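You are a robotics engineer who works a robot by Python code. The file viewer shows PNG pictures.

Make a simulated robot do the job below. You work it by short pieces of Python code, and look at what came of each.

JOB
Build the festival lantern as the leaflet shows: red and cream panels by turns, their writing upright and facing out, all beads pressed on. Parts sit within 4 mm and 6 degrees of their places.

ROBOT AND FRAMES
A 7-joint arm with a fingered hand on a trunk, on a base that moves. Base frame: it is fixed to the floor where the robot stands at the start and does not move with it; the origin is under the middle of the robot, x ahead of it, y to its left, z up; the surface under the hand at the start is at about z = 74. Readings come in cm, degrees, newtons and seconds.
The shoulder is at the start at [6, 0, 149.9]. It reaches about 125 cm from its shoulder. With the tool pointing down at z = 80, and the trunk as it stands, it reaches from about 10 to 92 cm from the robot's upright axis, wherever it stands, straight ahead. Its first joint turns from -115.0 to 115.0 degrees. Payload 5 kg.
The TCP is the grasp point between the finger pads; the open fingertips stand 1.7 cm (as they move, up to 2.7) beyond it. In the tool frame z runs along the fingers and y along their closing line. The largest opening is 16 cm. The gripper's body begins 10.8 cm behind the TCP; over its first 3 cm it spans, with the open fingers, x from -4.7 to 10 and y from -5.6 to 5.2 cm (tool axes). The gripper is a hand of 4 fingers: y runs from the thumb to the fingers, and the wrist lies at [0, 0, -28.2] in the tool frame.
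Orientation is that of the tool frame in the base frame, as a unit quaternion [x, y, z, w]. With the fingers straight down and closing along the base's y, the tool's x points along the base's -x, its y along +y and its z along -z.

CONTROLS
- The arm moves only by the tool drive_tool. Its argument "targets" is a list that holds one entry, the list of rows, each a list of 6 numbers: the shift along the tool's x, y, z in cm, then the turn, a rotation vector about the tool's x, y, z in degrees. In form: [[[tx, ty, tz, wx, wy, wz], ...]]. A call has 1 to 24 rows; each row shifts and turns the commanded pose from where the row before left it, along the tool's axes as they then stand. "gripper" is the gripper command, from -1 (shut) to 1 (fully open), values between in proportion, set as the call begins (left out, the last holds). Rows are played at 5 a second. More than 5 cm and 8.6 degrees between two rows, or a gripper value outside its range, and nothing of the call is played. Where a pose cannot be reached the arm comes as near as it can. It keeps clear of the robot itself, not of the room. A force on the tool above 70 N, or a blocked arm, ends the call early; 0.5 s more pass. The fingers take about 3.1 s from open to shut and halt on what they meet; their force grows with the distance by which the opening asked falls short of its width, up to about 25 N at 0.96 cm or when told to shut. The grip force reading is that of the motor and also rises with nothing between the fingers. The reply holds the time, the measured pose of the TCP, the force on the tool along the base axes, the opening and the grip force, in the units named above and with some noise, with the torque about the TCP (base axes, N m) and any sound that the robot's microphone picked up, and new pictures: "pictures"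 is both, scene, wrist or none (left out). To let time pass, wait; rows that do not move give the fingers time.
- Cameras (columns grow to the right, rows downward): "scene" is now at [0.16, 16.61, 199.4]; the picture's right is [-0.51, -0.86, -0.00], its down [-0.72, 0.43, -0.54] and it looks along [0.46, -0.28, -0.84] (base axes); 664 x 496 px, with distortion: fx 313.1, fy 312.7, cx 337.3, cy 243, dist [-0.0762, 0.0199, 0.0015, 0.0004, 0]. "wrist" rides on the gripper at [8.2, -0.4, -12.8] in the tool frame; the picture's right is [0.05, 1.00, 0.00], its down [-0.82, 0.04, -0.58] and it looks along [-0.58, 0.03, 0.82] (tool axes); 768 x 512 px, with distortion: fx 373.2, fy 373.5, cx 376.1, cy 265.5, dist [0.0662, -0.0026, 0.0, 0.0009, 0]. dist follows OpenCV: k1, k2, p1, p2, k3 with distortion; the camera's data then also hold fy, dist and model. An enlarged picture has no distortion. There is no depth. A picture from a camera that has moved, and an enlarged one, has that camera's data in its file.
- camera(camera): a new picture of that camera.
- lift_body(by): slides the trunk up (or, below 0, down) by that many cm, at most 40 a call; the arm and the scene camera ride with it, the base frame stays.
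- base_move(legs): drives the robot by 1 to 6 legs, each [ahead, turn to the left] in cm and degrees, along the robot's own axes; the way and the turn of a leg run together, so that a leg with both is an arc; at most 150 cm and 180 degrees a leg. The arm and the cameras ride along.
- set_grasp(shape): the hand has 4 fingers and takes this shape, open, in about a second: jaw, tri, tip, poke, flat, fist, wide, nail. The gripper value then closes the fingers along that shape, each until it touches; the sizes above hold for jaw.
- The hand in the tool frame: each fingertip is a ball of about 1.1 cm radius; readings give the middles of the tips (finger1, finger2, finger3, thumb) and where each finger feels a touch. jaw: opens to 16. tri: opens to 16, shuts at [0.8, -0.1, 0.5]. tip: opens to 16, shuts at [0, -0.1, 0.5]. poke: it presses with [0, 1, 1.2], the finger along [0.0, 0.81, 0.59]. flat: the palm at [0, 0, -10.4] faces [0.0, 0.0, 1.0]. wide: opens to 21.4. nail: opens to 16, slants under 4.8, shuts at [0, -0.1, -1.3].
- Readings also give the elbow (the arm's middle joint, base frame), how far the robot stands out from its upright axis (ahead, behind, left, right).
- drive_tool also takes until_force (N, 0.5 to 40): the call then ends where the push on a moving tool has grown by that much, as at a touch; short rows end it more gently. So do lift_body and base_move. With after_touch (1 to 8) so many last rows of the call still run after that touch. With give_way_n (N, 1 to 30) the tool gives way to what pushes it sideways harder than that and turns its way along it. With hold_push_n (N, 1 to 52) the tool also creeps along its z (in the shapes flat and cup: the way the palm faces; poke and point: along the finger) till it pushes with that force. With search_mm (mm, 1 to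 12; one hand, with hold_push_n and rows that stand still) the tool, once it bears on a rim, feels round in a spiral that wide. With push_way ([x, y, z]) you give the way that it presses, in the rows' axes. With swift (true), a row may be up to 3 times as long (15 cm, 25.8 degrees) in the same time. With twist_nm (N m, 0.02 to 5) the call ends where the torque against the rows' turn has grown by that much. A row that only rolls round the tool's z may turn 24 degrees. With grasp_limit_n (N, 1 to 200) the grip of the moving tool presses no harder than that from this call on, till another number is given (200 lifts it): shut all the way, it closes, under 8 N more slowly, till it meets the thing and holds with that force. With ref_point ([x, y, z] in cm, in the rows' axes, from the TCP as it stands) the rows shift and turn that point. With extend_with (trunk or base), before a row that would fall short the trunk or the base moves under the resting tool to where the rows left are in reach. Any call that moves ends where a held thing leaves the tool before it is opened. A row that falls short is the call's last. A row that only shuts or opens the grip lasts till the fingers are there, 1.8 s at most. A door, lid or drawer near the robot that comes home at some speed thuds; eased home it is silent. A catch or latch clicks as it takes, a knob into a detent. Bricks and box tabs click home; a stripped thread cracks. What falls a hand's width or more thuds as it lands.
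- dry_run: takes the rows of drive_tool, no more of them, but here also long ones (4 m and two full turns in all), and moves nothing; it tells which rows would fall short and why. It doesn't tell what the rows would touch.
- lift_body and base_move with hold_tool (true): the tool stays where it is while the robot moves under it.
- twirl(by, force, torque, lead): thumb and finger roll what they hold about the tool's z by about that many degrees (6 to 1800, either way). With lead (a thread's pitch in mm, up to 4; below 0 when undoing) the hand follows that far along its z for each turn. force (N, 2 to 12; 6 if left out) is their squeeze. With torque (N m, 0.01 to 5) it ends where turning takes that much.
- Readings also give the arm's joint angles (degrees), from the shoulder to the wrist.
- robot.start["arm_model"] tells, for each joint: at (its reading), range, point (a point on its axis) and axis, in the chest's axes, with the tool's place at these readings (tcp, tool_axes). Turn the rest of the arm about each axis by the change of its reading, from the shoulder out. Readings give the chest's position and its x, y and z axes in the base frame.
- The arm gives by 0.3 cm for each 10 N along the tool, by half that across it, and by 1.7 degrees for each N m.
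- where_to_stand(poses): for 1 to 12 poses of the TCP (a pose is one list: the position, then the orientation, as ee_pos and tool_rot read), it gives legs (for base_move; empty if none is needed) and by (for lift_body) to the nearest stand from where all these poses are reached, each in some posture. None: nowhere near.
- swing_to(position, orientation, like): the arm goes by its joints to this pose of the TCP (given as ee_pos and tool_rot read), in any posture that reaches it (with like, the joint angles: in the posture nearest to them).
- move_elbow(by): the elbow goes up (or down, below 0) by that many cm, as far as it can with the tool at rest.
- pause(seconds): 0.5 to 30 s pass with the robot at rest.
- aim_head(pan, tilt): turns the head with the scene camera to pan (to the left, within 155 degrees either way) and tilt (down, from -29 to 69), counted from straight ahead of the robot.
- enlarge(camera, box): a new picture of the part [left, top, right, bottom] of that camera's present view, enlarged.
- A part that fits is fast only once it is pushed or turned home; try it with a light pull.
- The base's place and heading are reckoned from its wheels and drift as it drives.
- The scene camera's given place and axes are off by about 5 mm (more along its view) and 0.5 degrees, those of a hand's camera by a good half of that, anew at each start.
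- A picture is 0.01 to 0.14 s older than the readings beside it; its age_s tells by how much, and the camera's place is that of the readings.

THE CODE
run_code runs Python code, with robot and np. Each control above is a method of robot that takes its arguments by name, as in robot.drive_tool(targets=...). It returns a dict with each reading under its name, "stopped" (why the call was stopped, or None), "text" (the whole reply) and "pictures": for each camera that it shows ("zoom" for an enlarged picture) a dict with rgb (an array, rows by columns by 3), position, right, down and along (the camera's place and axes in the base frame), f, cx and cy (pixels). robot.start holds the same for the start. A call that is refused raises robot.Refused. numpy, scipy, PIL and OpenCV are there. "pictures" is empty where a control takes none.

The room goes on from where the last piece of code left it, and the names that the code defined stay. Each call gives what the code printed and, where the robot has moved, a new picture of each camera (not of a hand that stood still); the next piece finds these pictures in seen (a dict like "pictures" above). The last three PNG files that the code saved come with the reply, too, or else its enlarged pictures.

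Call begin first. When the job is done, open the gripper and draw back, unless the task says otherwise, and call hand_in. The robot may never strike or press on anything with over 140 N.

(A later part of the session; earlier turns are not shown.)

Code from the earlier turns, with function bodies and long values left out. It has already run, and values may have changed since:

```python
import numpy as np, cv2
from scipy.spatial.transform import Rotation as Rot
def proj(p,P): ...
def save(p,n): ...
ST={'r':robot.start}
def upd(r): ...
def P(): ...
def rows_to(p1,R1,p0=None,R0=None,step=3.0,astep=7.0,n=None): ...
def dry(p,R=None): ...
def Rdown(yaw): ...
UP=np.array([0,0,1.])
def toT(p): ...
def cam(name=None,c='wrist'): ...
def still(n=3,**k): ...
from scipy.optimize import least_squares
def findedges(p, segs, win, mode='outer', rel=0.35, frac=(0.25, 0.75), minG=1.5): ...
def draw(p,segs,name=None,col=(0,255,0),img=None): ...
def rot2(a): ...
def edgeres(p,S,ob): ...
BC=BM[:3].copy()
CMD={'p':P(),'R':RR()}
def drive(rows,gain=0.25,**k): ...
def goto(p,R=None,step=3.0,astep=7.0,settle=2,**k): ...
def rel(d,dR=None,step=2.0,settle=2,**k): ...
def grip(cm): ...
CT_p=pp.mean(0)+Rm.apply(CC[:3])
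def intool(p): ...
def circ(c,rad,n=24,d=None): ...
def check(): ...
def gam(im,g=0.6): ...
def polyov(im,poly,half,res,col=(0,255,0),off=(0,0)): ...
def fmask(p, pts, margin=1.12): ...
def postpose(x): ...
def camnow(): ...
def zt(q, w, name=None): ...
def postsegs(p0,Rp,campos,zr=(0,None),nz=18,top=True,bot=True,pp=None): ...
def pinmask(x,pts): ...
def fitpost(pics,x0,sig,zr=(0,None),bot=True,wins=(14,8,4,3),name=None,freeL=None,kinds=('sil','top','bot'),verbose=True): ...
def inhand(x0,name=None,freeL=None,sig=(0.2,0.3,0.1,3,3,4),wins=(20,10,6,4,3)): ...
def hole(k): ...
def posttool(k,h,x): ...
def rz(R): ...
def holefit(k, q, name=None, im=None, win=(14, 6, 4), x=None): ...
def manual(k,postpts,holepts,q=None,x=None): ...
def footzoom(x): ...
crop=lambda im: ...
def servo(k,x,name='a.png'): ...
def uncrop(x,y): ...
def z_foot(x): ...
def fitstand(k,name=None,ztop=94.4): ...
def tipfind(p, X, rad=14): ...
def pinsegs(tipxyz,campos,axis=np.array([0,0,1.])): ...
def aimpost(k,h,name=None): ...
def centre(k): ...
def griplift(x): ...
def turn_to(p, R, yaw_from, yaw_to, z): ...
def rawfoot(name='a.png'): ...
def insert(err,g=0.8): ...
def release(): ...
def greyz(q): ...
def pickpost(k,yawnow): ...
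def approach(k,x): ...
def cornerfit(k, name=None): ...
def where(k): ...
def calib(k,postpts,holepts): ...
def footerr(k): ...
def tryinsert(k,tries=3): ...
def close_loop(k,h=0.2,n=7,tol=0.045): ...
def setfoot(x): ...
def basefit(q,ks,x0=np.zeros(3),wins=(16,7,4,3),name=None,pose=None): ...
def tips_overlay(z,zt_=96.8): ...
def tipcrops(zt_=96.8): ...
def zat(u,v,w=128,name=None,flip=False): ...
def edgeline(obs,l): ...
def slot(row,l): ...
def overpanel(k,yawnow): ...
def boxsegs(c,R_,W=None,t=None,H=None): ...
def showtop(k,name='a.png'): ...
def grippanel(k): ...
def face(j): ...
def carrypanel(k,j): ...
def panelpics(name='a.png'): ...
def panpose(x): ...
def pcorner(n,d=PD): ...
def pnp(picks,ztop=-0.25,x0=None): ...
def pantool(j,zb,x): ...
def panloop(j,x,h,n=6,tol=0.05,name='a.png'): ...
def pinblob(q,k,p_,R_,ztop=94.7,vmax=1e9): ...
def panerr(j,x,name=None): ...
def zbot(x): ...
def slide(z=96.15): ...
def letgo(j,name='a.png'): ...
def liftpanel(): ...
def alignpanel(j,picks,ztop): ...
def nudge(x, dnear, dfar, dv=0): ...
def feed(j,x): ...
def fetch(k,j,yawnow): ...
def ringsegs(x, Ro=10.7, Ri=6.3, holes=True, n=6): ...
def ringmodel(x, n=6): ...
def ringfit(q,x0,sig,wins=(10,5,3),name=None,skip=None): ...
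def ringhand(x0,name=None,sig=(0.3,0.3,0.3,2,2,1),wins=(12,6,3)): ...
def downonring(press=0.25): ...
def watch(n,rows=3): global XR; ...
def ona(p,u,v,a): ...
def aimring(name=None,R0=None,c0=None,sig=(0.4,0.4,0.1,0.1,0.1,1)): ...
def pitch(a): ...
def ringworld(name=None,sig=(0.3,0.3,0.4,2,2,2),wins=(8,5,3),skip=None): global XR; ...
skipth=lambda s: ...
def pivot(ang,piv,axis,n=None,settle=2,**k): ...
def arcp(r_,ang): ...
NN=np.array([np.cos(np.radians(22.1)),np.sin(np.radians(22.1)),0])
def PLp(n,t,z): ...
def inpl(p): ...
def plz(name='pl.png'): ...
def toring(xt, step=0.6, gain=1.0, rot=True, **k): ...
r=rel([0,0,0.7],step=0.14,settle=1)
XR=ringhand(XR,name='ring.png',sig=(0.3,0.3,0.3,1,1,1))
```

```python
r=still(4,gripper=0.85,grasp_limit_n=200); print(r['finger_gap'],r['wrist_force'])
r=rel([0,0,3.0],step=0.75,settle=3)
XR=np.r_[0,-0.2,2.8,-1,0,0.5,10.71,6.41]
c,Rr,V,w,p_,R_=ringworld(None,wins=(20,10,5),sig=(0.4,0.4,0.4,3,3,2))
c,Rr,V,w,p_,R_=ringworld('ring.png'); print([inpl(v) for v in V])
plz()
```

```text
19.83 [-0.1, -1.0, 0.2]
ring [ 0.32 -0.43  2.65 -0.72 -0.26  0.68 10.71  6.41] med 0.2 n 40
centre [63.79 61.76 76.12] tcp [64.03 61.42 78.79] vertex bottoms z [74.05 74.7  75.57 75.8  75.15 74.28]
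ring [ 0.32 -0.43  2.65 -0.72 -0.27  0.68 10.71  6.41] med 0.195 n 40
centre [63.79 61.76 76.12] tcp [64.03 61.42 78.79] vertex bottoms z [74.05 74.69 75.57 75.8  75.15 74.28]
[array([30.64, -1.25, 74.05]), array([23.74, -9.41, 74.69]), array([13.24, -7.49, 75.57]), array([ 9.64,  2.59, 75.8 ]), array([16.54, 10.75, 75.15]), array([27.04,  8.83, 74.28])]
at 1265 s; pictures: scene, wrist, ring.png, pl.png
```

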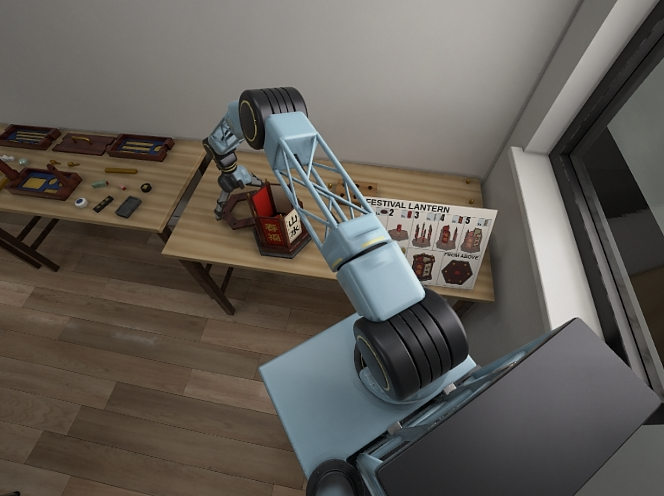

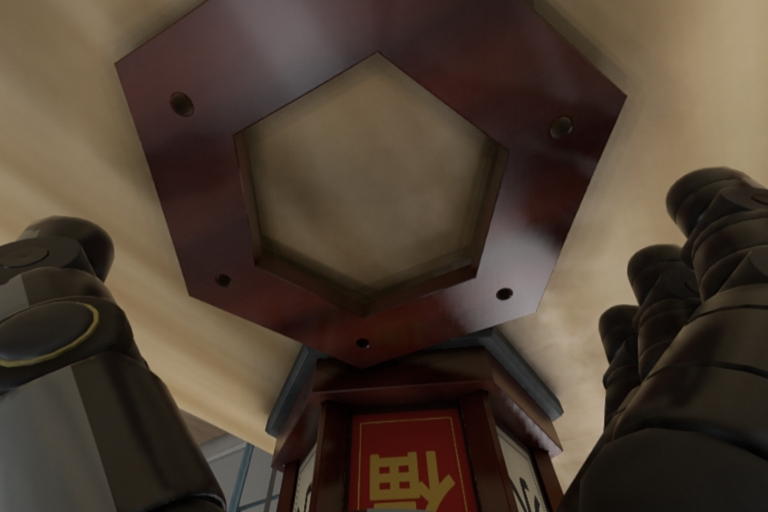

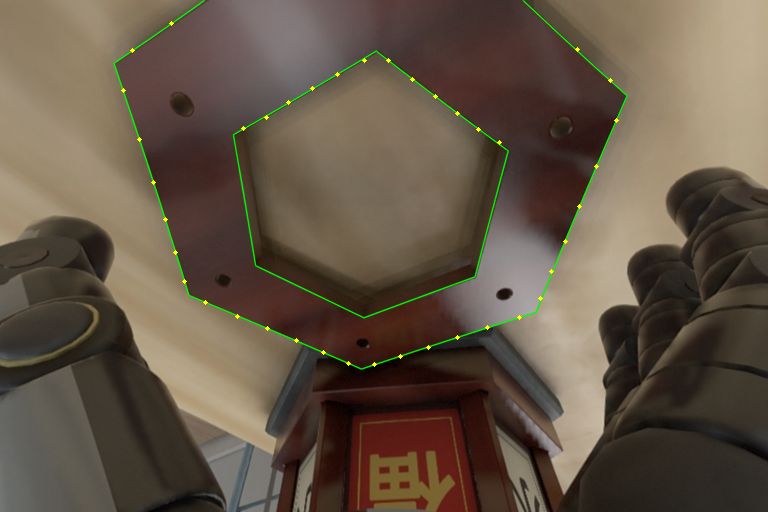

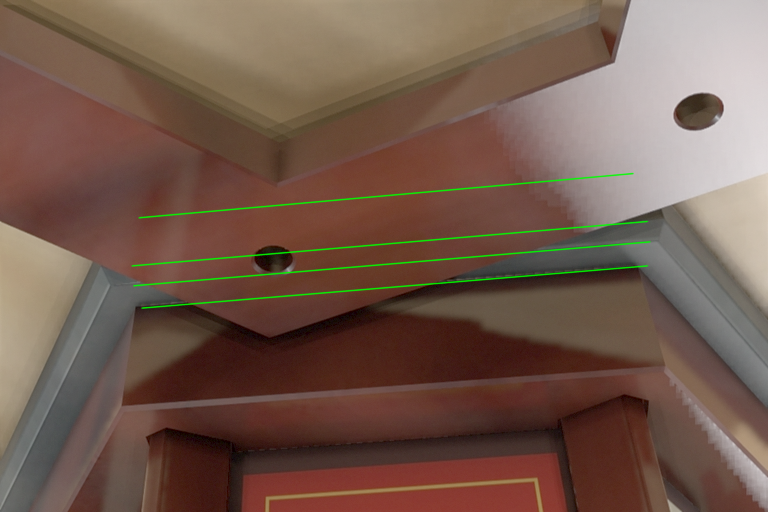

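```python
r=rel([0,0,3.0],step=1.5,settle=0)
r=upd(robot.set_grasp(shape='jaw'))
r=still(10,gripper=grip(5.2),grasp_limit_n=200); print(r['finger_gap'],r['fingertips'])
r=goto(c+Rr.apply([0,7.55,-2.8]),Rr,step=1.5,settle=3,until_force=3)
skipj=lambda s:(s[1]<-4 and s[0]<-1.5) or s[1]>0
XR=np.r_[0,-7.55,2.8,0,0,0,10.71,6.41]
c2,Rr2,V2,w,p_,R_=ringworld('ring.png',skip=skipj,wins=(10,5,3),sig=(0.4,0.4,0.15,0.3,0.3,1))
print(toT(c),toT(c2))
```

```text
5.28 [[3.03, 3.57, 0.63], [0.03, 3.64, 0.63], [-2.93, 3.59, 0.67], [0.05, -3.89, 0.48]]
ring [ 0.2  -7.31  2.9   0.01  0.03  0.43 10.71  6.41] med 0.3 n 15
centre [63.87 61.66 76.03] tcp [69.5  57.11 79.12] vertex bottoms z [73.95 74.63 75.51 75.72 75.04 74.15]
[63.79 61.76 76.12] [63.87 61.66 76.03]
at 1275 s; pictures: scene, wrist, ring.png
```

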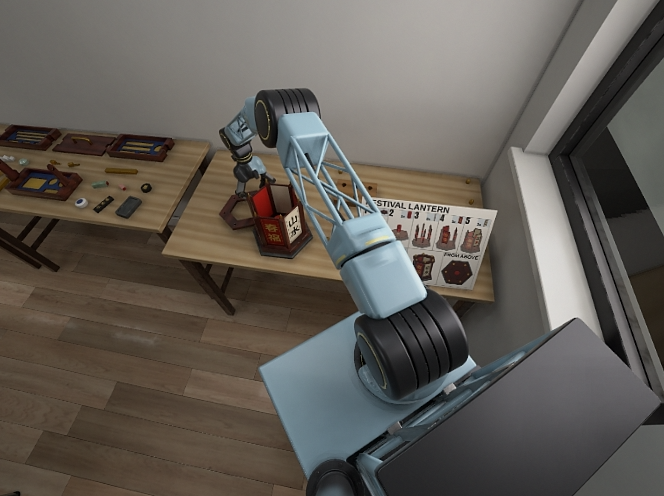

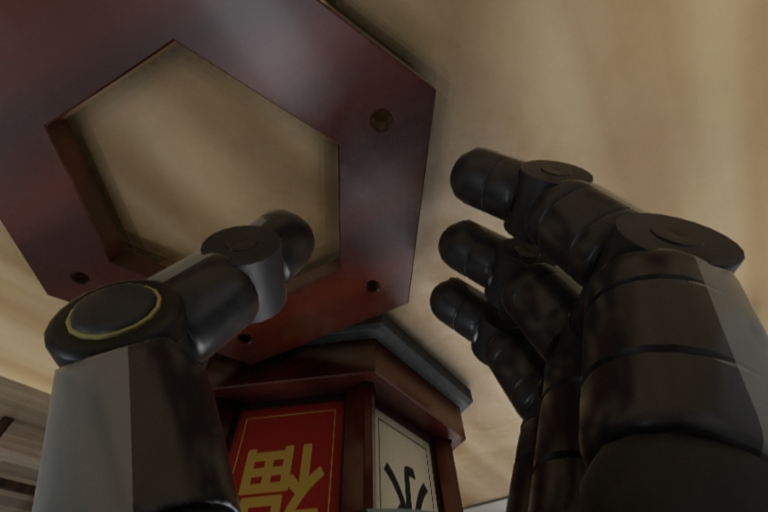

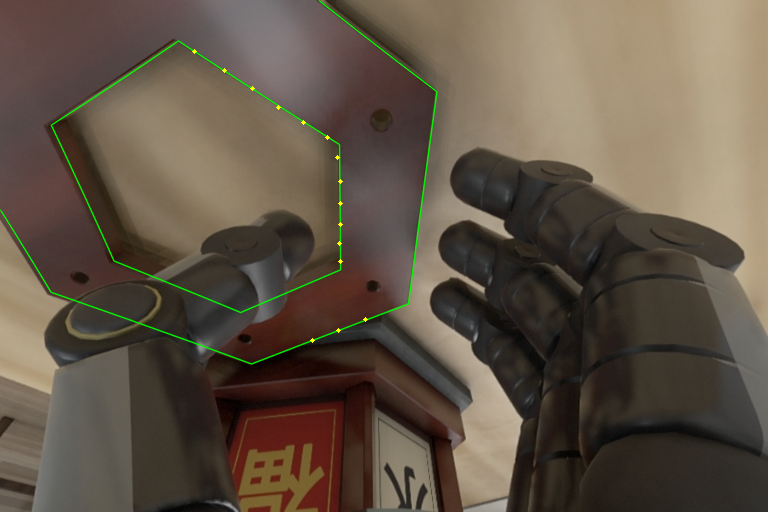

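```python
skipj=lambda s:(s[1]<-4 and s[0]<-1.5 and s[1]>-12)
r=toring(np.array([0,-7.55,0.7]),step=0.6,until_force=2.5); print(r['stopped'])
XR=np.r_[0,-7.55,0.7,0,0,0,10.71,6.41]
c2,Rr2,V2,w,p_,R_=ringworld(None,skip=skipj,wins=(10,5,3),sig=(0.3,0.3,0.15,0.3,0.3,1))
r=toring(np.array([0,-7.55,-0.15]),step=0.12,rot=False,until_force=2.5); print(r['stopped'],r['wrist_force'],r.get('touch'))
XR=np.r_[0,-7.55,-0.15,0,0,0,10.71,6.41]
c2,Rr2,V2,w,p_,R_=ringworld('ring.png',skip=skipj,wins=(10,5,3),sig=(0.3,0.3,0.15,0.3,0.3,1))
```

```text
None
ring [-0.09 -7.59  0.71  0.53  0.14 -0.56 10.71  6.41] med 0.405 n 24
centre [63.96 61.66 76.  ] tcp [69.88 56.94 76.89] vertex bottoms z [73.93 74.5  75.38 75.69 75.11 74.23]
None [-0.9, 0.1, -0.2] None
ring [-0.15 -7.37  0.11 -0.32 -0.05 -0.44 10.71  6.41] med 0.455 n 23
centre [63.8  61.54 75.83] tcp [69.56 56.96 76.12] vertex bottoms z [73.71 74.46 75.39 75.56 74.81 73.88]
at 1279 s; pictures: scene, wrist, ring.png
```

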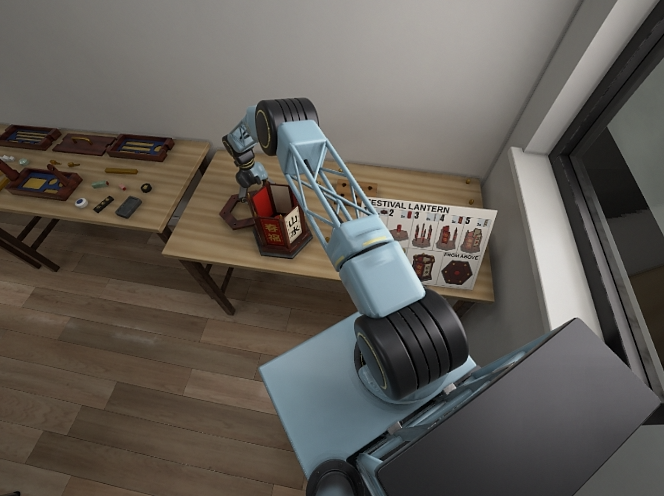

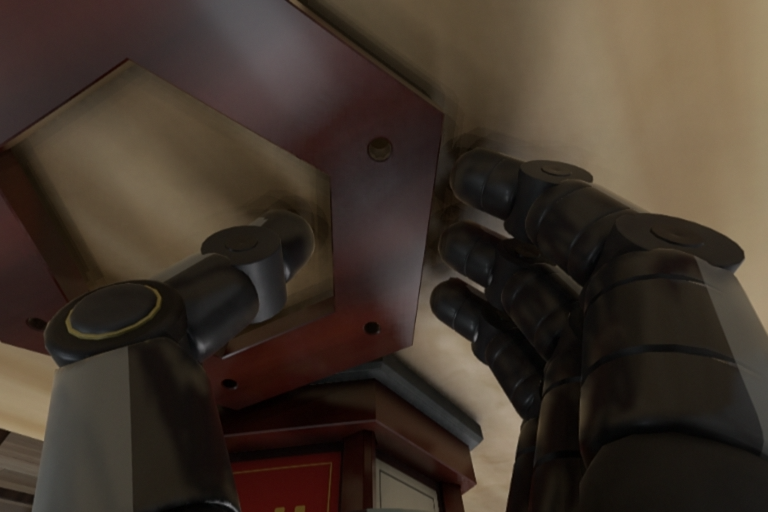

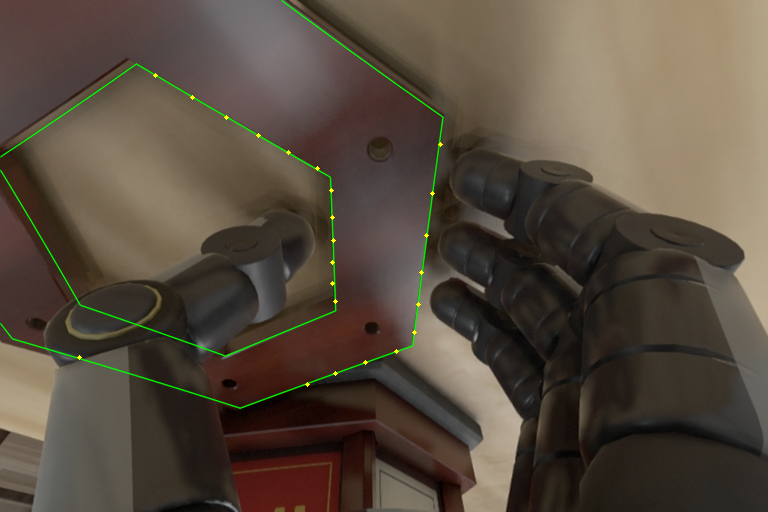

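```python
r=rel(CMD['R'].apply([0,0.1,0.7]),step=0.07,settle=0,until_force=2.0); r=still(2); print(r['stopped'],r['mean force'],r.get('touch'))
r=rel([0,0,0.08],settle=2); w,p_,R_=camnow(); print('ring in tool from wide view',R_.inv().apply(c-p_),np.degrees((R_.inv()*Rr).as_rotvec()),r['wrist_force'])
for i in range(4):
    r=still(3,gripper=-1,grasp_limit_n=200); print(r['t'],r['finger_gap'],r['grip_force'],r['mean force'],r['fingertips'],r.get('touch'))
skipj=lambda s:(s[1]<-3.5 and s[0]<-1.5) or s[1]>1.5
XR=np.r_[R_.inv().apply(c-p_),np.degrees((R_.inv()*Rr).as_rotvec()),10.71,6.41]
c2,Rr2,V2,w,p_,R_=ringworld('ring.png',skip=skipj,wins=(10,5,3),sig=(0.3,0.3,0.15,0.3,0.3,1))
```

```text
STOPPED/RESYNC: stopped in row 3: the force on the tool changed by as much as was asked; the commanded pose now lies on the row's line, as far along as the tool got [-0.06  0.23  0.77 -0.24  0.09  0.18] []
None [-0.28, 0.35, 1.76] [[3.7, 3.58, 1.96], None, None, None]
ring in tool from wide view [-0.08 -7.69 -0.26] [ 0.31  0.12 -0.33] [-0.5, 0.6, 0.5]
1283.2 3.43 24.9 [0.24, -0.68, 0.97] [[2.99, 2.63, 0.6], [0.02, 2.57, 0.62], [-3.02, 2.69, 0.61], [-0.06, -2.9, 0.31]] [[3.27, 1.94, 0.88], [0.02, 1.78, 0.6], [-3.03, 1.88, 0.64], [0.06, -1.98, 0.4]]
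1283.9 3.43 24.7 [-0.1, -0.37, 0.55] [[2.99, 2.63, 0.6], [0.02, 2.57, 0.62], [-3.02, 2.69, 0.61], [-0.06, -2.9, 0.31]] [[3.11, 1.81, 0.8], [0.02, 1.83, 0.65], [-2.99, 1.89, 0.58], [0.01, -1.97, 0.39]]
1284.6 3.43 25.2 [-0.44, -0.35, 0.64] [[2.99, 2.63, 0.6], [0.02, 2.57, 0.62], [-3.02, 2.69, 0.61], [-0.06, -2.9, 0.31]] [[3.1, 1.88, 0.78], [-0.01, 1.8, 0.67], [-3.07, 1.9, 0.6], [-0.02, -1.95, 0.37]]
1285.3 3.43 25.6 [-0.09, -0.02, 0.59] [[2.99, 2.63, 0.6], [0.02, 2.57, 0.62], [-3.02, 2.69, 0.61], [-0.06, -2.9, 0.31]] [[3.11, 1.84, 0.82], [0.08, 1.85, 0.56], [-2.96, 1.87, 0.65], [0.02, -2.01, 0.36]]
ring [-0.   -7.49 -0.21  0.87  0.15 -0.02 10.71  6.41] med 0.55 n 15
centre [64.02 61.69 76.05] tcp [69.76 56.88 76.07] vertex bottoms z [74.   74.57 75.42 75.7  75.13 74.28]
at 1285 s; pictures: scene, wrist, ring.png
```

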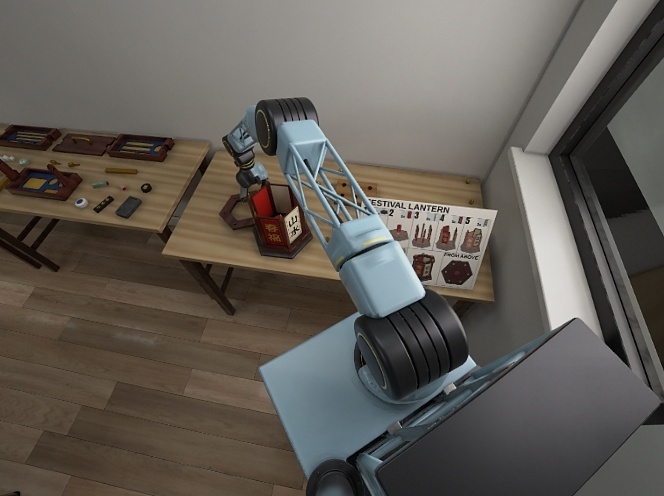

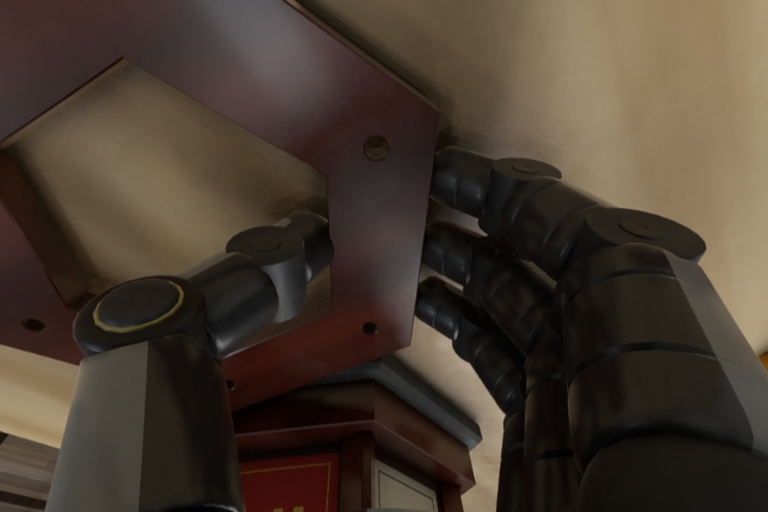

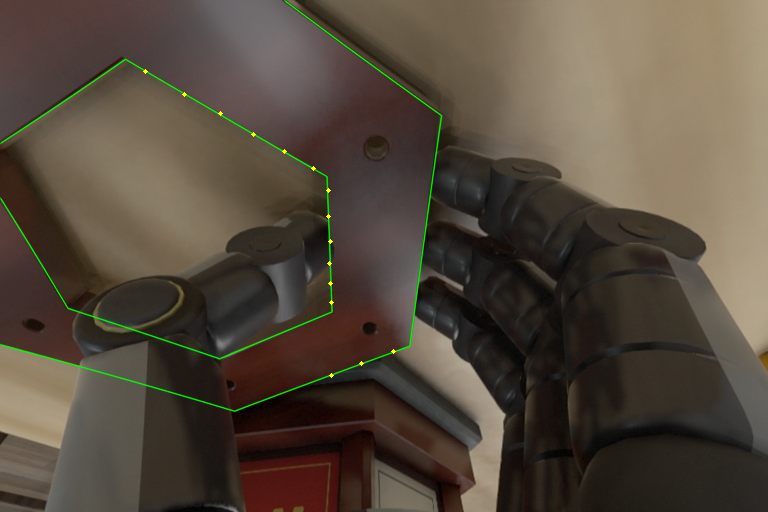

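```python
def gray(p): return cv2.cvtColor(gam(p['rgb'],0.6),cv2.COLOR_RGB2GRAY).astype(np.float32)
def track(g0,g1,uv,h=14,s=40):
    u,v=map(int,uv); t=g0[v-h:v+h+1,u-h:u+h+1]
    x0,y0=max(0,u-h-s),max(0,v-h-s); im=g1[y0:v+h+s+1,x0:u+h+s+1]
    m=cv2.matchTemplate(im,t,cv2.TM_CCOEFF_NORMED); j,i=np.unravel_index(m.argmax(),m.shape)
    def sub(a,b,c): return 0.5*(a-c)/(a-2*b+c+1e-9)
    di=sub(*m[j,i-1:i+2]) if 0<i<m.shape[1]-1 else 0; dj=sub(*m[j-1:j+2,i]) if 0<j<m.shape[0]-1 else 0
    return np.round([x0+i+di+h-u,y0+j+dj+h-v,m.max()],2)
G0=gray(cam()); FE=[(34,324),(124,60),(376,147),(370,328)]
def drift():
    g=gray(cam()); print('drift',[track(G0,g,f).tolist() for f in FE])
r=rel([0,0,1.0],step=0.125,settle=2); print(r['stopped'],r['finger_gap'],r['grip_force'],r['wrist_force'],r['wrist_torque'],r['fingertips'],r.get('touch')); drift()
r=still(5); print(r['finger_gap'],r['grip_force'],r['mean force'],r['wrist_torque'],r.get('touch')); drift()
c2,Rr2,V2,w,p_,R_=ringworld('ring.png',skip=skipj,wins=(14,8,3),sig=(0.1,0.1,0.5,3,0.5,0.5))
```

```text
None 3.36 24.8 [-0.1, 0.4, -2.1] [-0.16, -0.1, -0.01] [[3.01, 2.54, 0.6], [0.02, 2.57, 0.62], [-3.05, 2.53, 0.58], [-0.01, -2.98, 0.44]] [[2.99, 1.69, 0.62], [0.0, 1.81, 0.59], [-2.99, 1.83, 0.57], [-0.03, -2.02, 0.35]]
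drift [[2.75, -4.63, 0.95], [2.1, -1.85, 0.95], [-1.29, -0.84, 0.78], [-1.17, -0.1, 0.96]]
3.36 25.4 [0.06, 0.36, -2.01] [-0.13, -0.03, 0.02] [[2.92, 1.75, 0.61], [0.03, 1.83, 0.5], [-3.02, 1.84, 0.58], [-0.01, -1.99, 0.41]]
drift [[2.7, -4.8, 0.95], [1.9, -2.02, 0.96], [-1.18, -0.88, 0.77], [-1.24, -0.08, 0.96]]
ring [ 0.11 -7.52 -0.24  0.56  0.09 -0.   10.71  6.41] med 0.515 n 15
centre [63.92 61.93 76.98] tcp [69.62 57.01 76.92] vertex bottoms z [74.88 75.46 76.36 76.69 76.12 75.21]
at 1289 s; pictures: scene, wrist, ring.png
```

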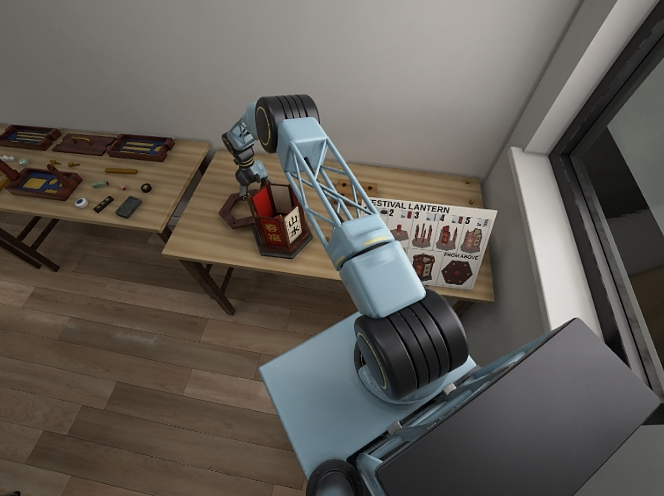

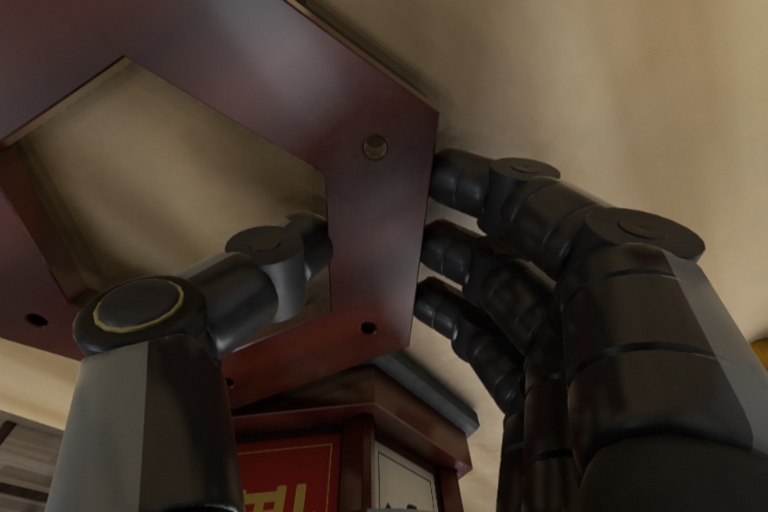

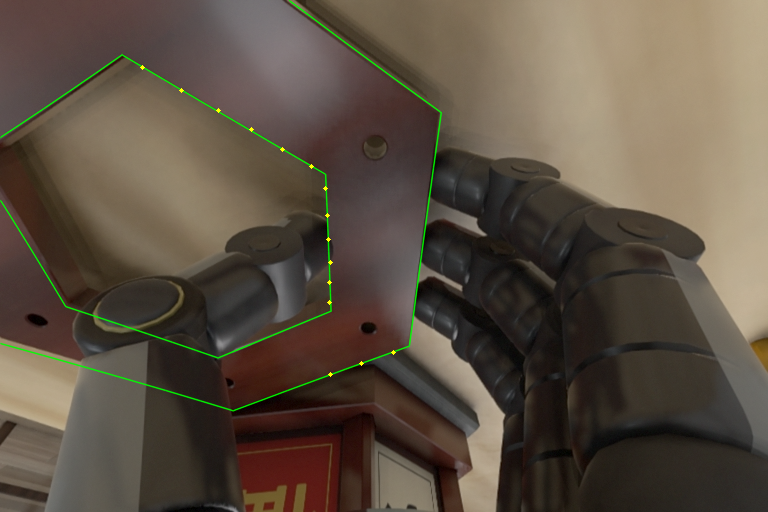

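```python
for i in range(3):
    r=upd(robot.pause(seconds=4)); print(r['t'],r['finger_gap'],r['grip_force'],r['mean force'],r.get('touch')); drift()
r=rel([0,0,1.6],step=0.8,settle=2); drift()
r=rel([0,0,-1.6],step=0.8,settle=2); drift()
r=rel(1.6*NN,step=0.8,settle=2); drift()
r=rel(-1.6*NN,step=0.8,settle=2); drift(); print(r['t'],r['finger_gap'],r['grip_force'],r['wrist_force'],r.get('touch'))
```

```text
1292.8 3.36 25.4 [0.07, -0.03, -2.04] [[3.0, 1.67, 0.59], [-0.01, 1.79, 0.65], [-3.0, 1.78, 0.6], [0.02, -1.95, 0.35]]
drift [[2.74, -4.82, 0.96], [1.9, -2.02, 0.96], [-1.2, -0.86, 0.77], [-1.22, -0.09, 0.96]]
1296.8 3.33 25.0 [0.03, 0.01, -1.9] [[2.97, 1.65, 0.68], [0.01, 1.8, 0.65], [-3.02, 1.77, 0.67], [0.02, -1.99, 0.3]]
drift [[2.16, -4.22, 0.96], [1.82, -2.06, 0.95], [-1.11, -0.94, 0.8], [-1.17, -0.25, 0.96]]
1300.8 3.32 25.2 [0.16, 0.14, -2.16] [[3.02, 1.67, 0.7], [0.06, 1.75, 0.69], [-3.04, 1.73, 0.51], [0.03, -1.99, 0.39]]
drift [[2.22, -4.23, 0.96], [1.86, -2.03, 0.95], [-1.12, -0.94, 0.81], [-1.2, -0.26, 0.96]]
drift [[1.99, -4.59, 0.95], [1.69, -2.22, 0.89], [-9.33, 9.72, 0.5], [-1.28, -0.19, 0.96]]
drift [[1.94, -4.64, 0.95], [1.85, -2.08, 0.96], [-1.07, -1.0, 0.79], [-1.28, -0.2, 0.96]]
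drift [[2.09, -4.69, 0.96], [1.73, -2.17, 0.94], [-1.21, -1.01, 0.73], [-1.35, -0.15, 0.96]]
drift [[2.69, -6.19, 0.96], [2.53, -3.22, 0.93], [-1.49, -0.97, 0.74], [-1.82, 0.01, 0.96]]
1304.9 3.33 24.7 [0.1, 0.0, -1.9] [[3.03, 1.75, 0.53], [-0.05, 1.75, 0.74], [-3.06, 1.81, 0.59], [-0.09, -1.96, 0.39]]
at 1305 s; pictures: scene, wrist
```

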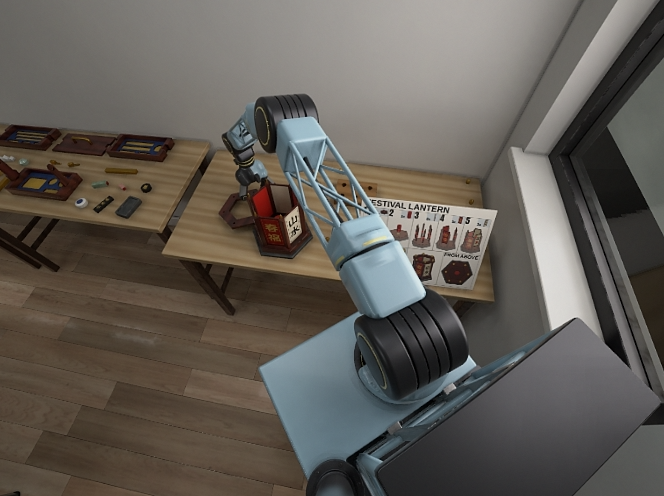

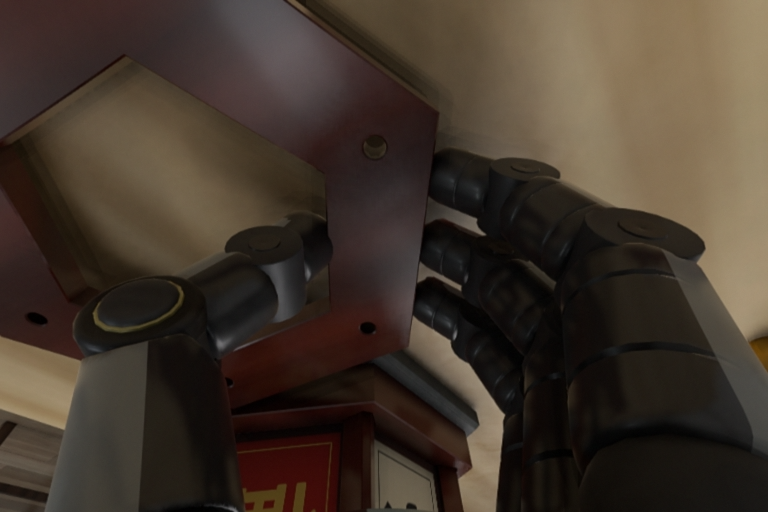

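```python
def smooth(p1,R1=None,n=22,settle=2,**k):
    p0,R0=CMD['p'].copy(),CMD['R']; R1=R0 if R1 is None else R1; p1=np.array(p1,float)
    rv=(R0.inv()*R1).as_rotvec(); rows=[]; pp,Rp=p0,R0
    for i in range(1,n+1):
        f=0.5-0.5*np.cos(np.pi*i/n); pi_=p0+(p1-p0)*f; Ri=R0*Rot.from_rotvec(rv*f)
        rows+=rows_to(pi_,Ri,p0=pp,R0=Rp,n=1); pp,Rp=pi_,Ri
    k.setdefault('gain',0.25)
    return drive(rows+[[0]*6]*settle,**k)
XR=np.r_[0.05,-7.55,-0.1,0.0,0.1,0,10.71,6.41]
r=smooth(CMD['p']+3.5*NN+2.0*UP,Rdown(-77.5),n=12); print(r['stopped'],r['grip_force'],r['wrist_force']); drift()
pt=CMD['p'].copy(); pt[2]=100.6
print(dry(pt,Rdown(-77.5)))
pd=np.r_[BC[:2],100.6]+Rdown(-97.9).apply([0,7.55,0]); print(dry(pd,Rdown(-97.9)))
r=smooth(CMD['p']+9*UP,n=14); print(r['stopped'],r['grip_force'],r['wrist_force'],r.get('touch')); drift()
```

```text
None 24.9 [-0.8, -0.2, -1.1]
drift [[3.91, -6.23, 0.93], [2.85, -2.97, 0.84], [-5.9, 13.48, 0.53], [-1.77, 0.06, 0.95]]
every row is in reach
fingertips at the last pose, as now bent (base frame): [[96.7, 0.3, 99.9], [93.8, -0.4, 99.9], [90.8, -1.1, 99.9], [92.6, 5.0, 100.1]]
None
every row is in reach
fingertips at the last pose, as now bent (base frame): [[71.4, -10.3, 99.9], [68.4, -10.0, 99.9], [65.4, -9.5, 99.9], [69.2, -4.4, 100.1]]
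None
None 25.0 [0.1, 0.0, -2.2] [[3.0, 1.71, 0.55], [0.0, 1.74, 0.65], [-3.04, 1.75, 0.55], [-0.01, -2.0, 0.45]]
drift [[5.43, -6.31, 0.84], [1.82, -2.16, 0.69], [-5.46, 14.02, 0.58], [-1.7, 0.08, 0.9]]
at 1311 s; pictures: scene, wrist
```

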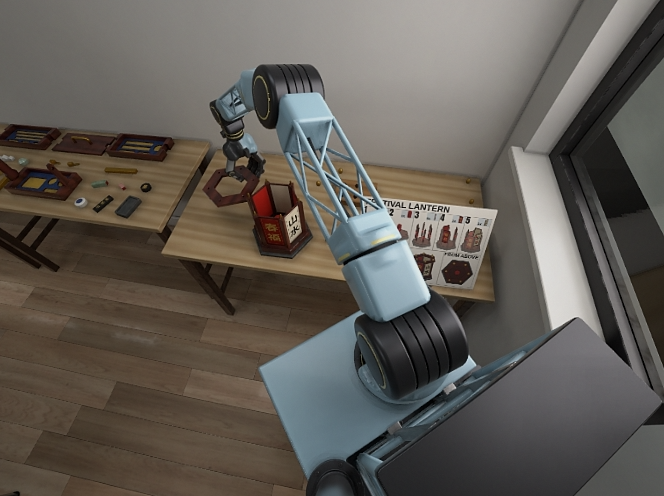

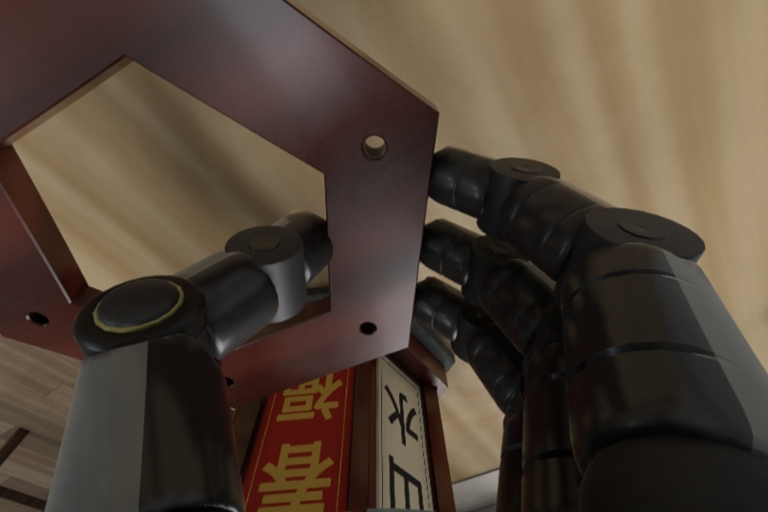

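```python
r=smooth(pt,n=16); print(r['stopped'],r['grip_force'],r['wrist_force'],r.get('touch')); drift()
assert not r['stopped'] and r['grip_force']>20
w,p_,R_=camnow(); print(toT(p_))
r=smooth(pd,Rdown(-97.9),n=22); print(r['stopped'],r['grip_force'],r['wrist_force'],r.get('touch')); drift()
w=check()
```

```text
None 24.5 [0.7, 0.4, -1.5] [[2.96, 1.72, 0.62], [-0.03, 1.76, 0.64], [-2.95, 1.81, 0.6], [0.0, -2.03, 0.36]]
drift [[6.06, -6.37, 0.83], [2.56, -3.06, 0.54], [-5.72, 15.05, 0.56], [-1.64, 0.05, 0.9]]
[ 71.46  59.81 100.49]
None 25.2 [-0.7, -0.1, -2.3] [[2.93, 1.67, 0.51], [0.0, 1.8, 0.68], [-3.01, 1.81, 0.64], [0.0, -2.03, 0.48]]
drift [[6.5, -6.95, 0.86], [-33.06, 21.97, 0.61], [-5.4, 30.35, 0.48], [-1.21, -0.22, 0.91]]
cmd [ 58.35  37.29 100.55] read [ 58.28  37.32 100.42] cam [ 58.15  37.29 100.48] rot err cam [ 0.11 -0.01  0.04] F [-0.7, -0.1, -2.3] gap 3.33 25.2
at 1320 s; pictures: scene, wrist
```

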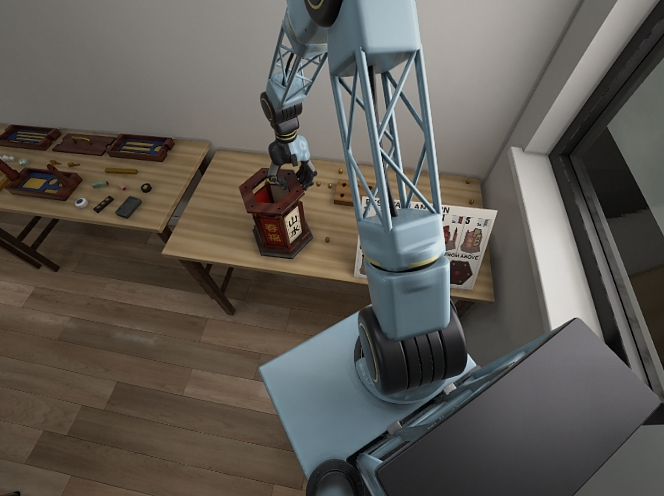

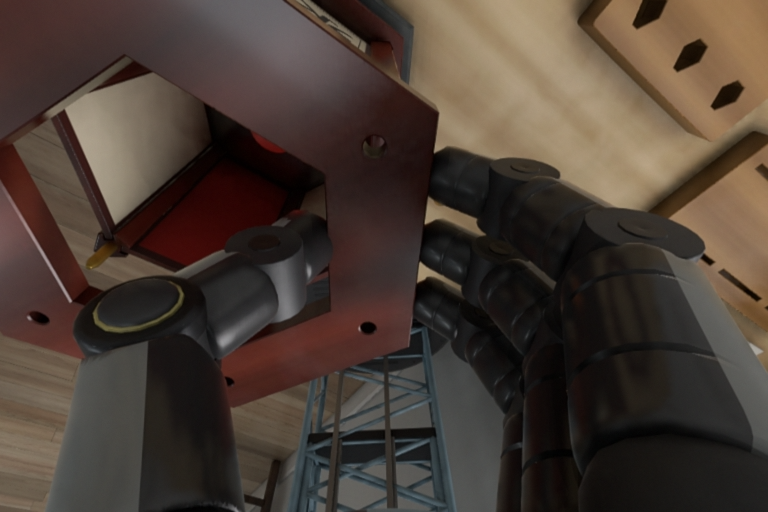

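```python
ZH=[intool(zat(u,v,128)) for u,v in ((376,147),(369,328),(64,318),(240,383))]
ims=[cv2.resize(gam(z['rgb'],0.55),(576,384)) for z in ZH]
save(np.vstack([np.hstack(ims[:2]),np.hstack(ims[2:])]),'holes.png')
```

```text
at 1320 s; pictures: holes.png
```

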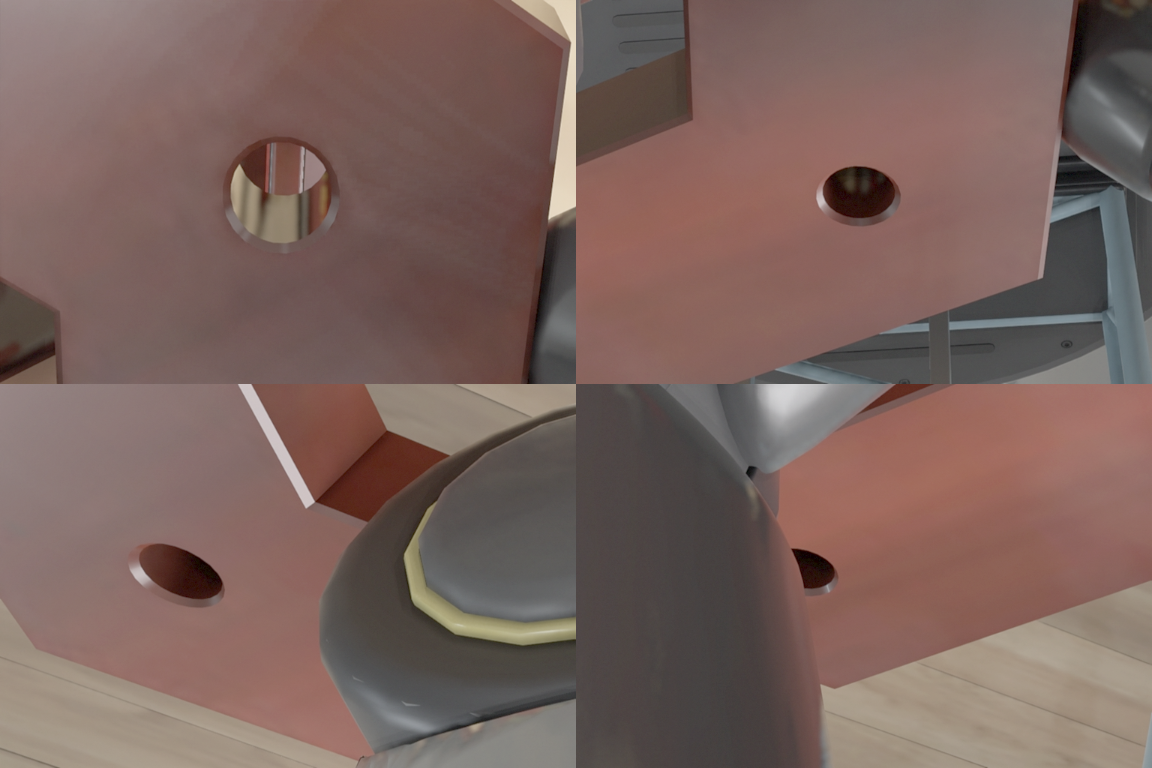

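```python
def holeW(x,k,R=8.5): return x[:3]+Rot.from_rotvec(np.radians(x[3:6])).apply(np.r_[R*rot2(60*k)[:,0],0])
def rimsegs(x,k,rho,n=16):
    S=circ(np.r_[8.5*rot2(60*k)[:,0],0],rho,n)[::-1,::-1]
    return Rot.from_rotvec(np.radians(x[3:6])).apply(S.reshape(-1,3)).reshape(-1,2,3)+x[:3]
man={1:(0,(375.3,260.7)),2:(1,(376.7,261.3)),4:(2,(235.3,255.3))}
s=least_squares(lambda x:np.concatenate([proj(ZH[i],holeW(x,k))-uv for k,(i,uv) in man.items()]),XR[:6]); xm=s.x; print('manual',xm,s.fun)
def holefit(x0,rho=0.46,Z=None,name=None,wins=(6,4)):
    Z=Z or {k:zt(holeW(x0,k),128) for k in (1,2,3,4)}
    x=np.r_[x0[:6],rho]
    for wn in wins:
        OB={}
        for k,z in Z.items():
            S=rimsegs(x,k,x[6]); ob=findedges(z,S,wn,'outer',rel=0.25,frac=(0.2,0.8),minG=0.6)
            if k==3: ob=[o for o in ob if o[1][0]>proj(z,holeW(x,k))[0]+2]
            OB[k]=ob
        s=least_squares(lambda x:np.concatenate([edgeres(Z[k],rimsegs(x,k,x[6]),OB[k]) for k in Z]),x,loss='soft_l1',f_scale=0.7); x=s.x
    print('holefit',x,'med',np.median(np.abs(s.fun)).round(2),{k:len(o) for k,o in OB.items()})
    if name:
        ims=[]
        for k,z in Z.items():
            im=draw(z,rimsegs(x,k,x[6]),img=gam(z['rgb'],0.55))
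            for o in OB[k]: cv2.circle(im,(int(round(o[1][0])),int(round(o[1][1]))),2,(255,255,0),-1)
            u,v=proj(z,holeW(x,k)).astype(int); u=np.clip(u,150,618); v=np.clip(v,120,392); ims.append(im[v-120:v+120,u-150:u+150])
        save(np.hstack(ims),name)
    return x
d1=np.linalg.norm(holeW(xm,1)-CT_p); print('rho',78*d1/ZH[0]['f'])
XH=holefit(xm,rho=78*d1/ZH[0]['f']*0.98,Z={1:ZH[0],2:ZH[1],4:ZH[2],3:ZH[3]},name='hf.png')
w=cam(); save(draw(intool(w),ringmodel(np.r_[XH[:6],10.71,6.41])[0],img=gam(w['rgb'],0.6)),'ring.png')
```

```text
manual [-0.05 -7.64  0.12 -0.92 -0.29 -0.15] [ 0. -0. -0. -0. -0.  0.]
rho 0.46252047997073525
holefit [-0.05 -7.64  0.1  -0.97 -0.17 -0.18  0.45] med 0.17 {1: 16, 2: 16, 4: 16, 3: 7}
at 1320 s; pictures: hf.png, ring.png
```

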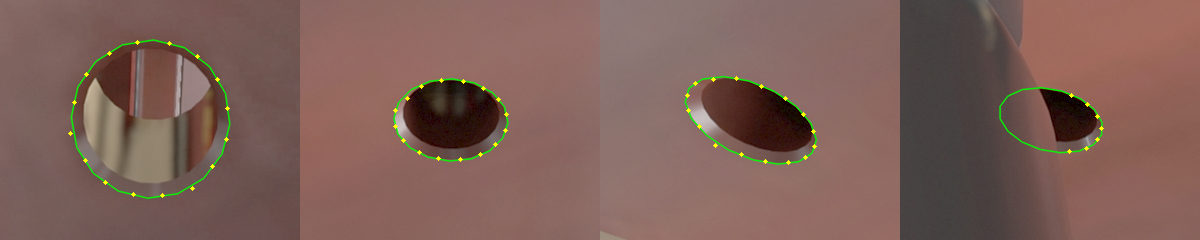

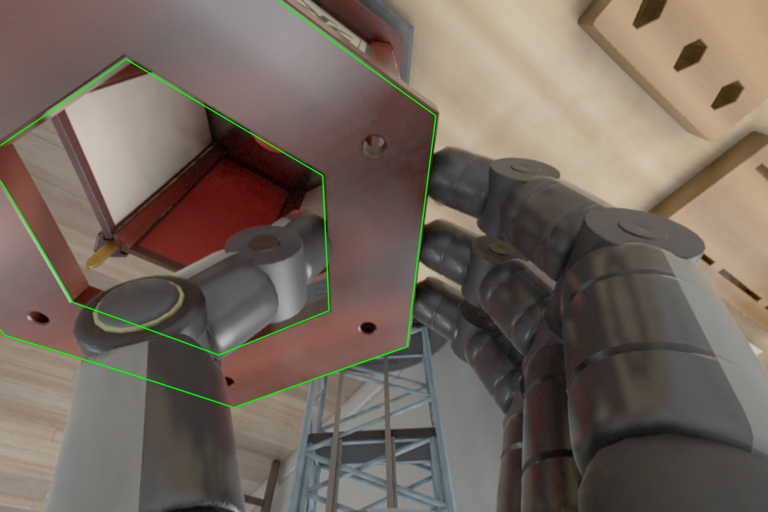

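```python
def ringgoal(cw,x=None,yaw=-97.9):
    x=XH if x is None else x
    R_=Rdown(yaw)*Rot.from_rotvec(np.radians(x[3:6])).inv()
    return np.array(cw)-R_.apply(x[:3]),R_
XT=Rdown(-97.9).apply([1,0,0]); YT=Rdown(-97.9).apply([0,1,0])
pg,Rg=ringgoal(np.r_[BC[:2],100.0]-3.0*XT-0.5*YT)
r=smooth(pg,Rg,n=10,settle=3); print(r['grip_force'])
w,p_,R_=camnow()
im=gam(w['rgb'],0.6); q=intool(w)
for j in range(6):
    a_=R_.inv().apply(np.r_[hole(j)[:2],96.8]-p_); b_=R_.inv().apply(np.r_[hole(j)[:2],94.7]-p_)
    im=draw(q,np.array([[a_,b_]]),img=im); print(j,proj(q,a_))
save(im,'pins.png')
```

```text
24.9
0 [-51.99  -9.8 ]
1 [ 71.34 221.01]
2 [245.83 295.88]
3 [382.24 235.71]
4 [394.23  27.54]
5 [ 133.1  -187.68]
at 1322 s; pictures: scene, wrist, pins.png
```

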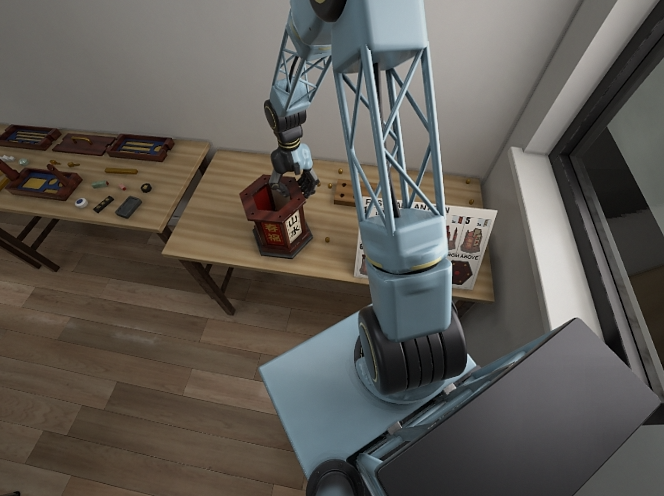

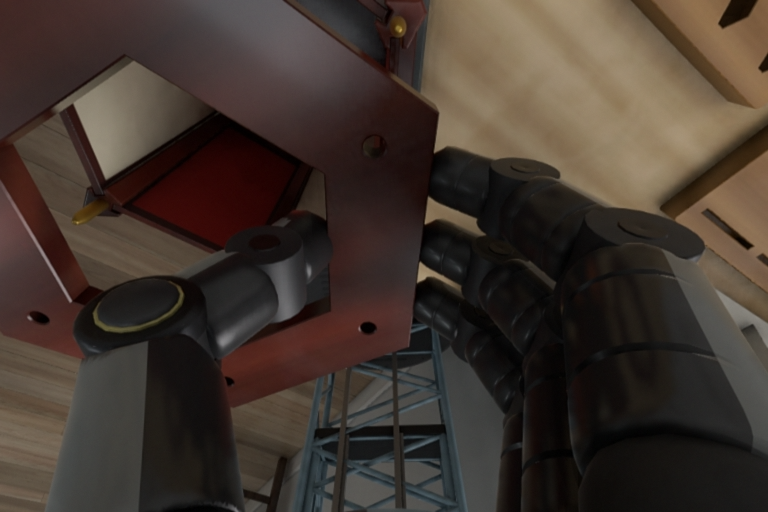

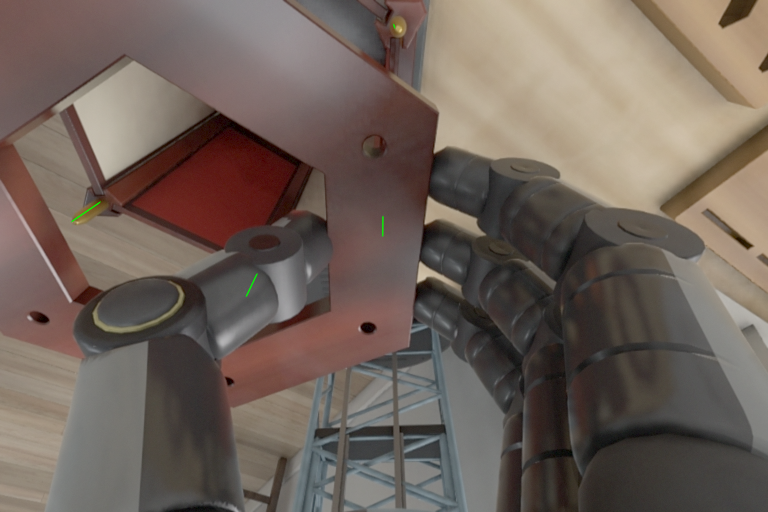

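```python
PM=[]
def measpins(js,name=None):
    w,p_,R_=camnow(); ims=[]
    for j in js:
        z=zt(R_.inv().apply(np.r_[hole(j)[:2],95.8]-p_),128)
        try:
            d=pinblob(z,j,p_,R_); info=pinblob.info
            print('pin',j,'d tool x,y',np.round([d@XT[:2],d@YT[:2]],3),info[0],'read-cam',np.round(R_.inv().apply(P()-p_),2))
            PM.append((j,d,p_,R_))
            im=gam(z['rgb'],0.6).copy(); cv2.polylines(im,[info[2].astype(np.int32)],True,(0,255,0),1)
        except AssertionError:
            print('pin',j,'not found'); im=gam(z['rgb'],0.6)
        ims.append(cv2.resize(im,(576,384)))
    if name: save(np.hstack(ims),name)
measpins([4,1],'p1.png')
pg,Rg=ringgoal(np.r_[BC[:2],100.0]-5.0*XT+4.5*YT)
r=smooth(pg,Rg,n=10,settle=3); print(r['grip_force'])
w,p_,R_=camnow()
im=gam(w['rgb'],0.6); q=intool(w)
for j in range(6):
    a_=R_.inv().apply(np.r_[hole(j)[:2],96.8]-p_); b_=R_.inv().apply(np.r_[hole(j)[:2],94.7]-p_)
    im=draw(q,np.array([[a_,b_]]),img=im); print(j,proj(q,a_))
save(im,'pins.png')
```

```text
pin 4 d tool x,y [-0.04  0.17] (1.05, 1.83, 0.9) read-cam [ 0.19 -0.04  0.09]
pin 1 d tool x,y [-0.09  0.09] (1.02, 0.53, -0.3) read-cam [ 0.19 -0.04  0.09]
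25.1
0 [-322.28 -129.44]
1 [-84.26 174.9 ]
2 [138.07 264.55]
3 [274.52 194.41]
4 [237.49 -62.33]
5 [-155.23 -378.83]
at 1325 s; pictures: scene, wrist, p1.png, pins.png
```

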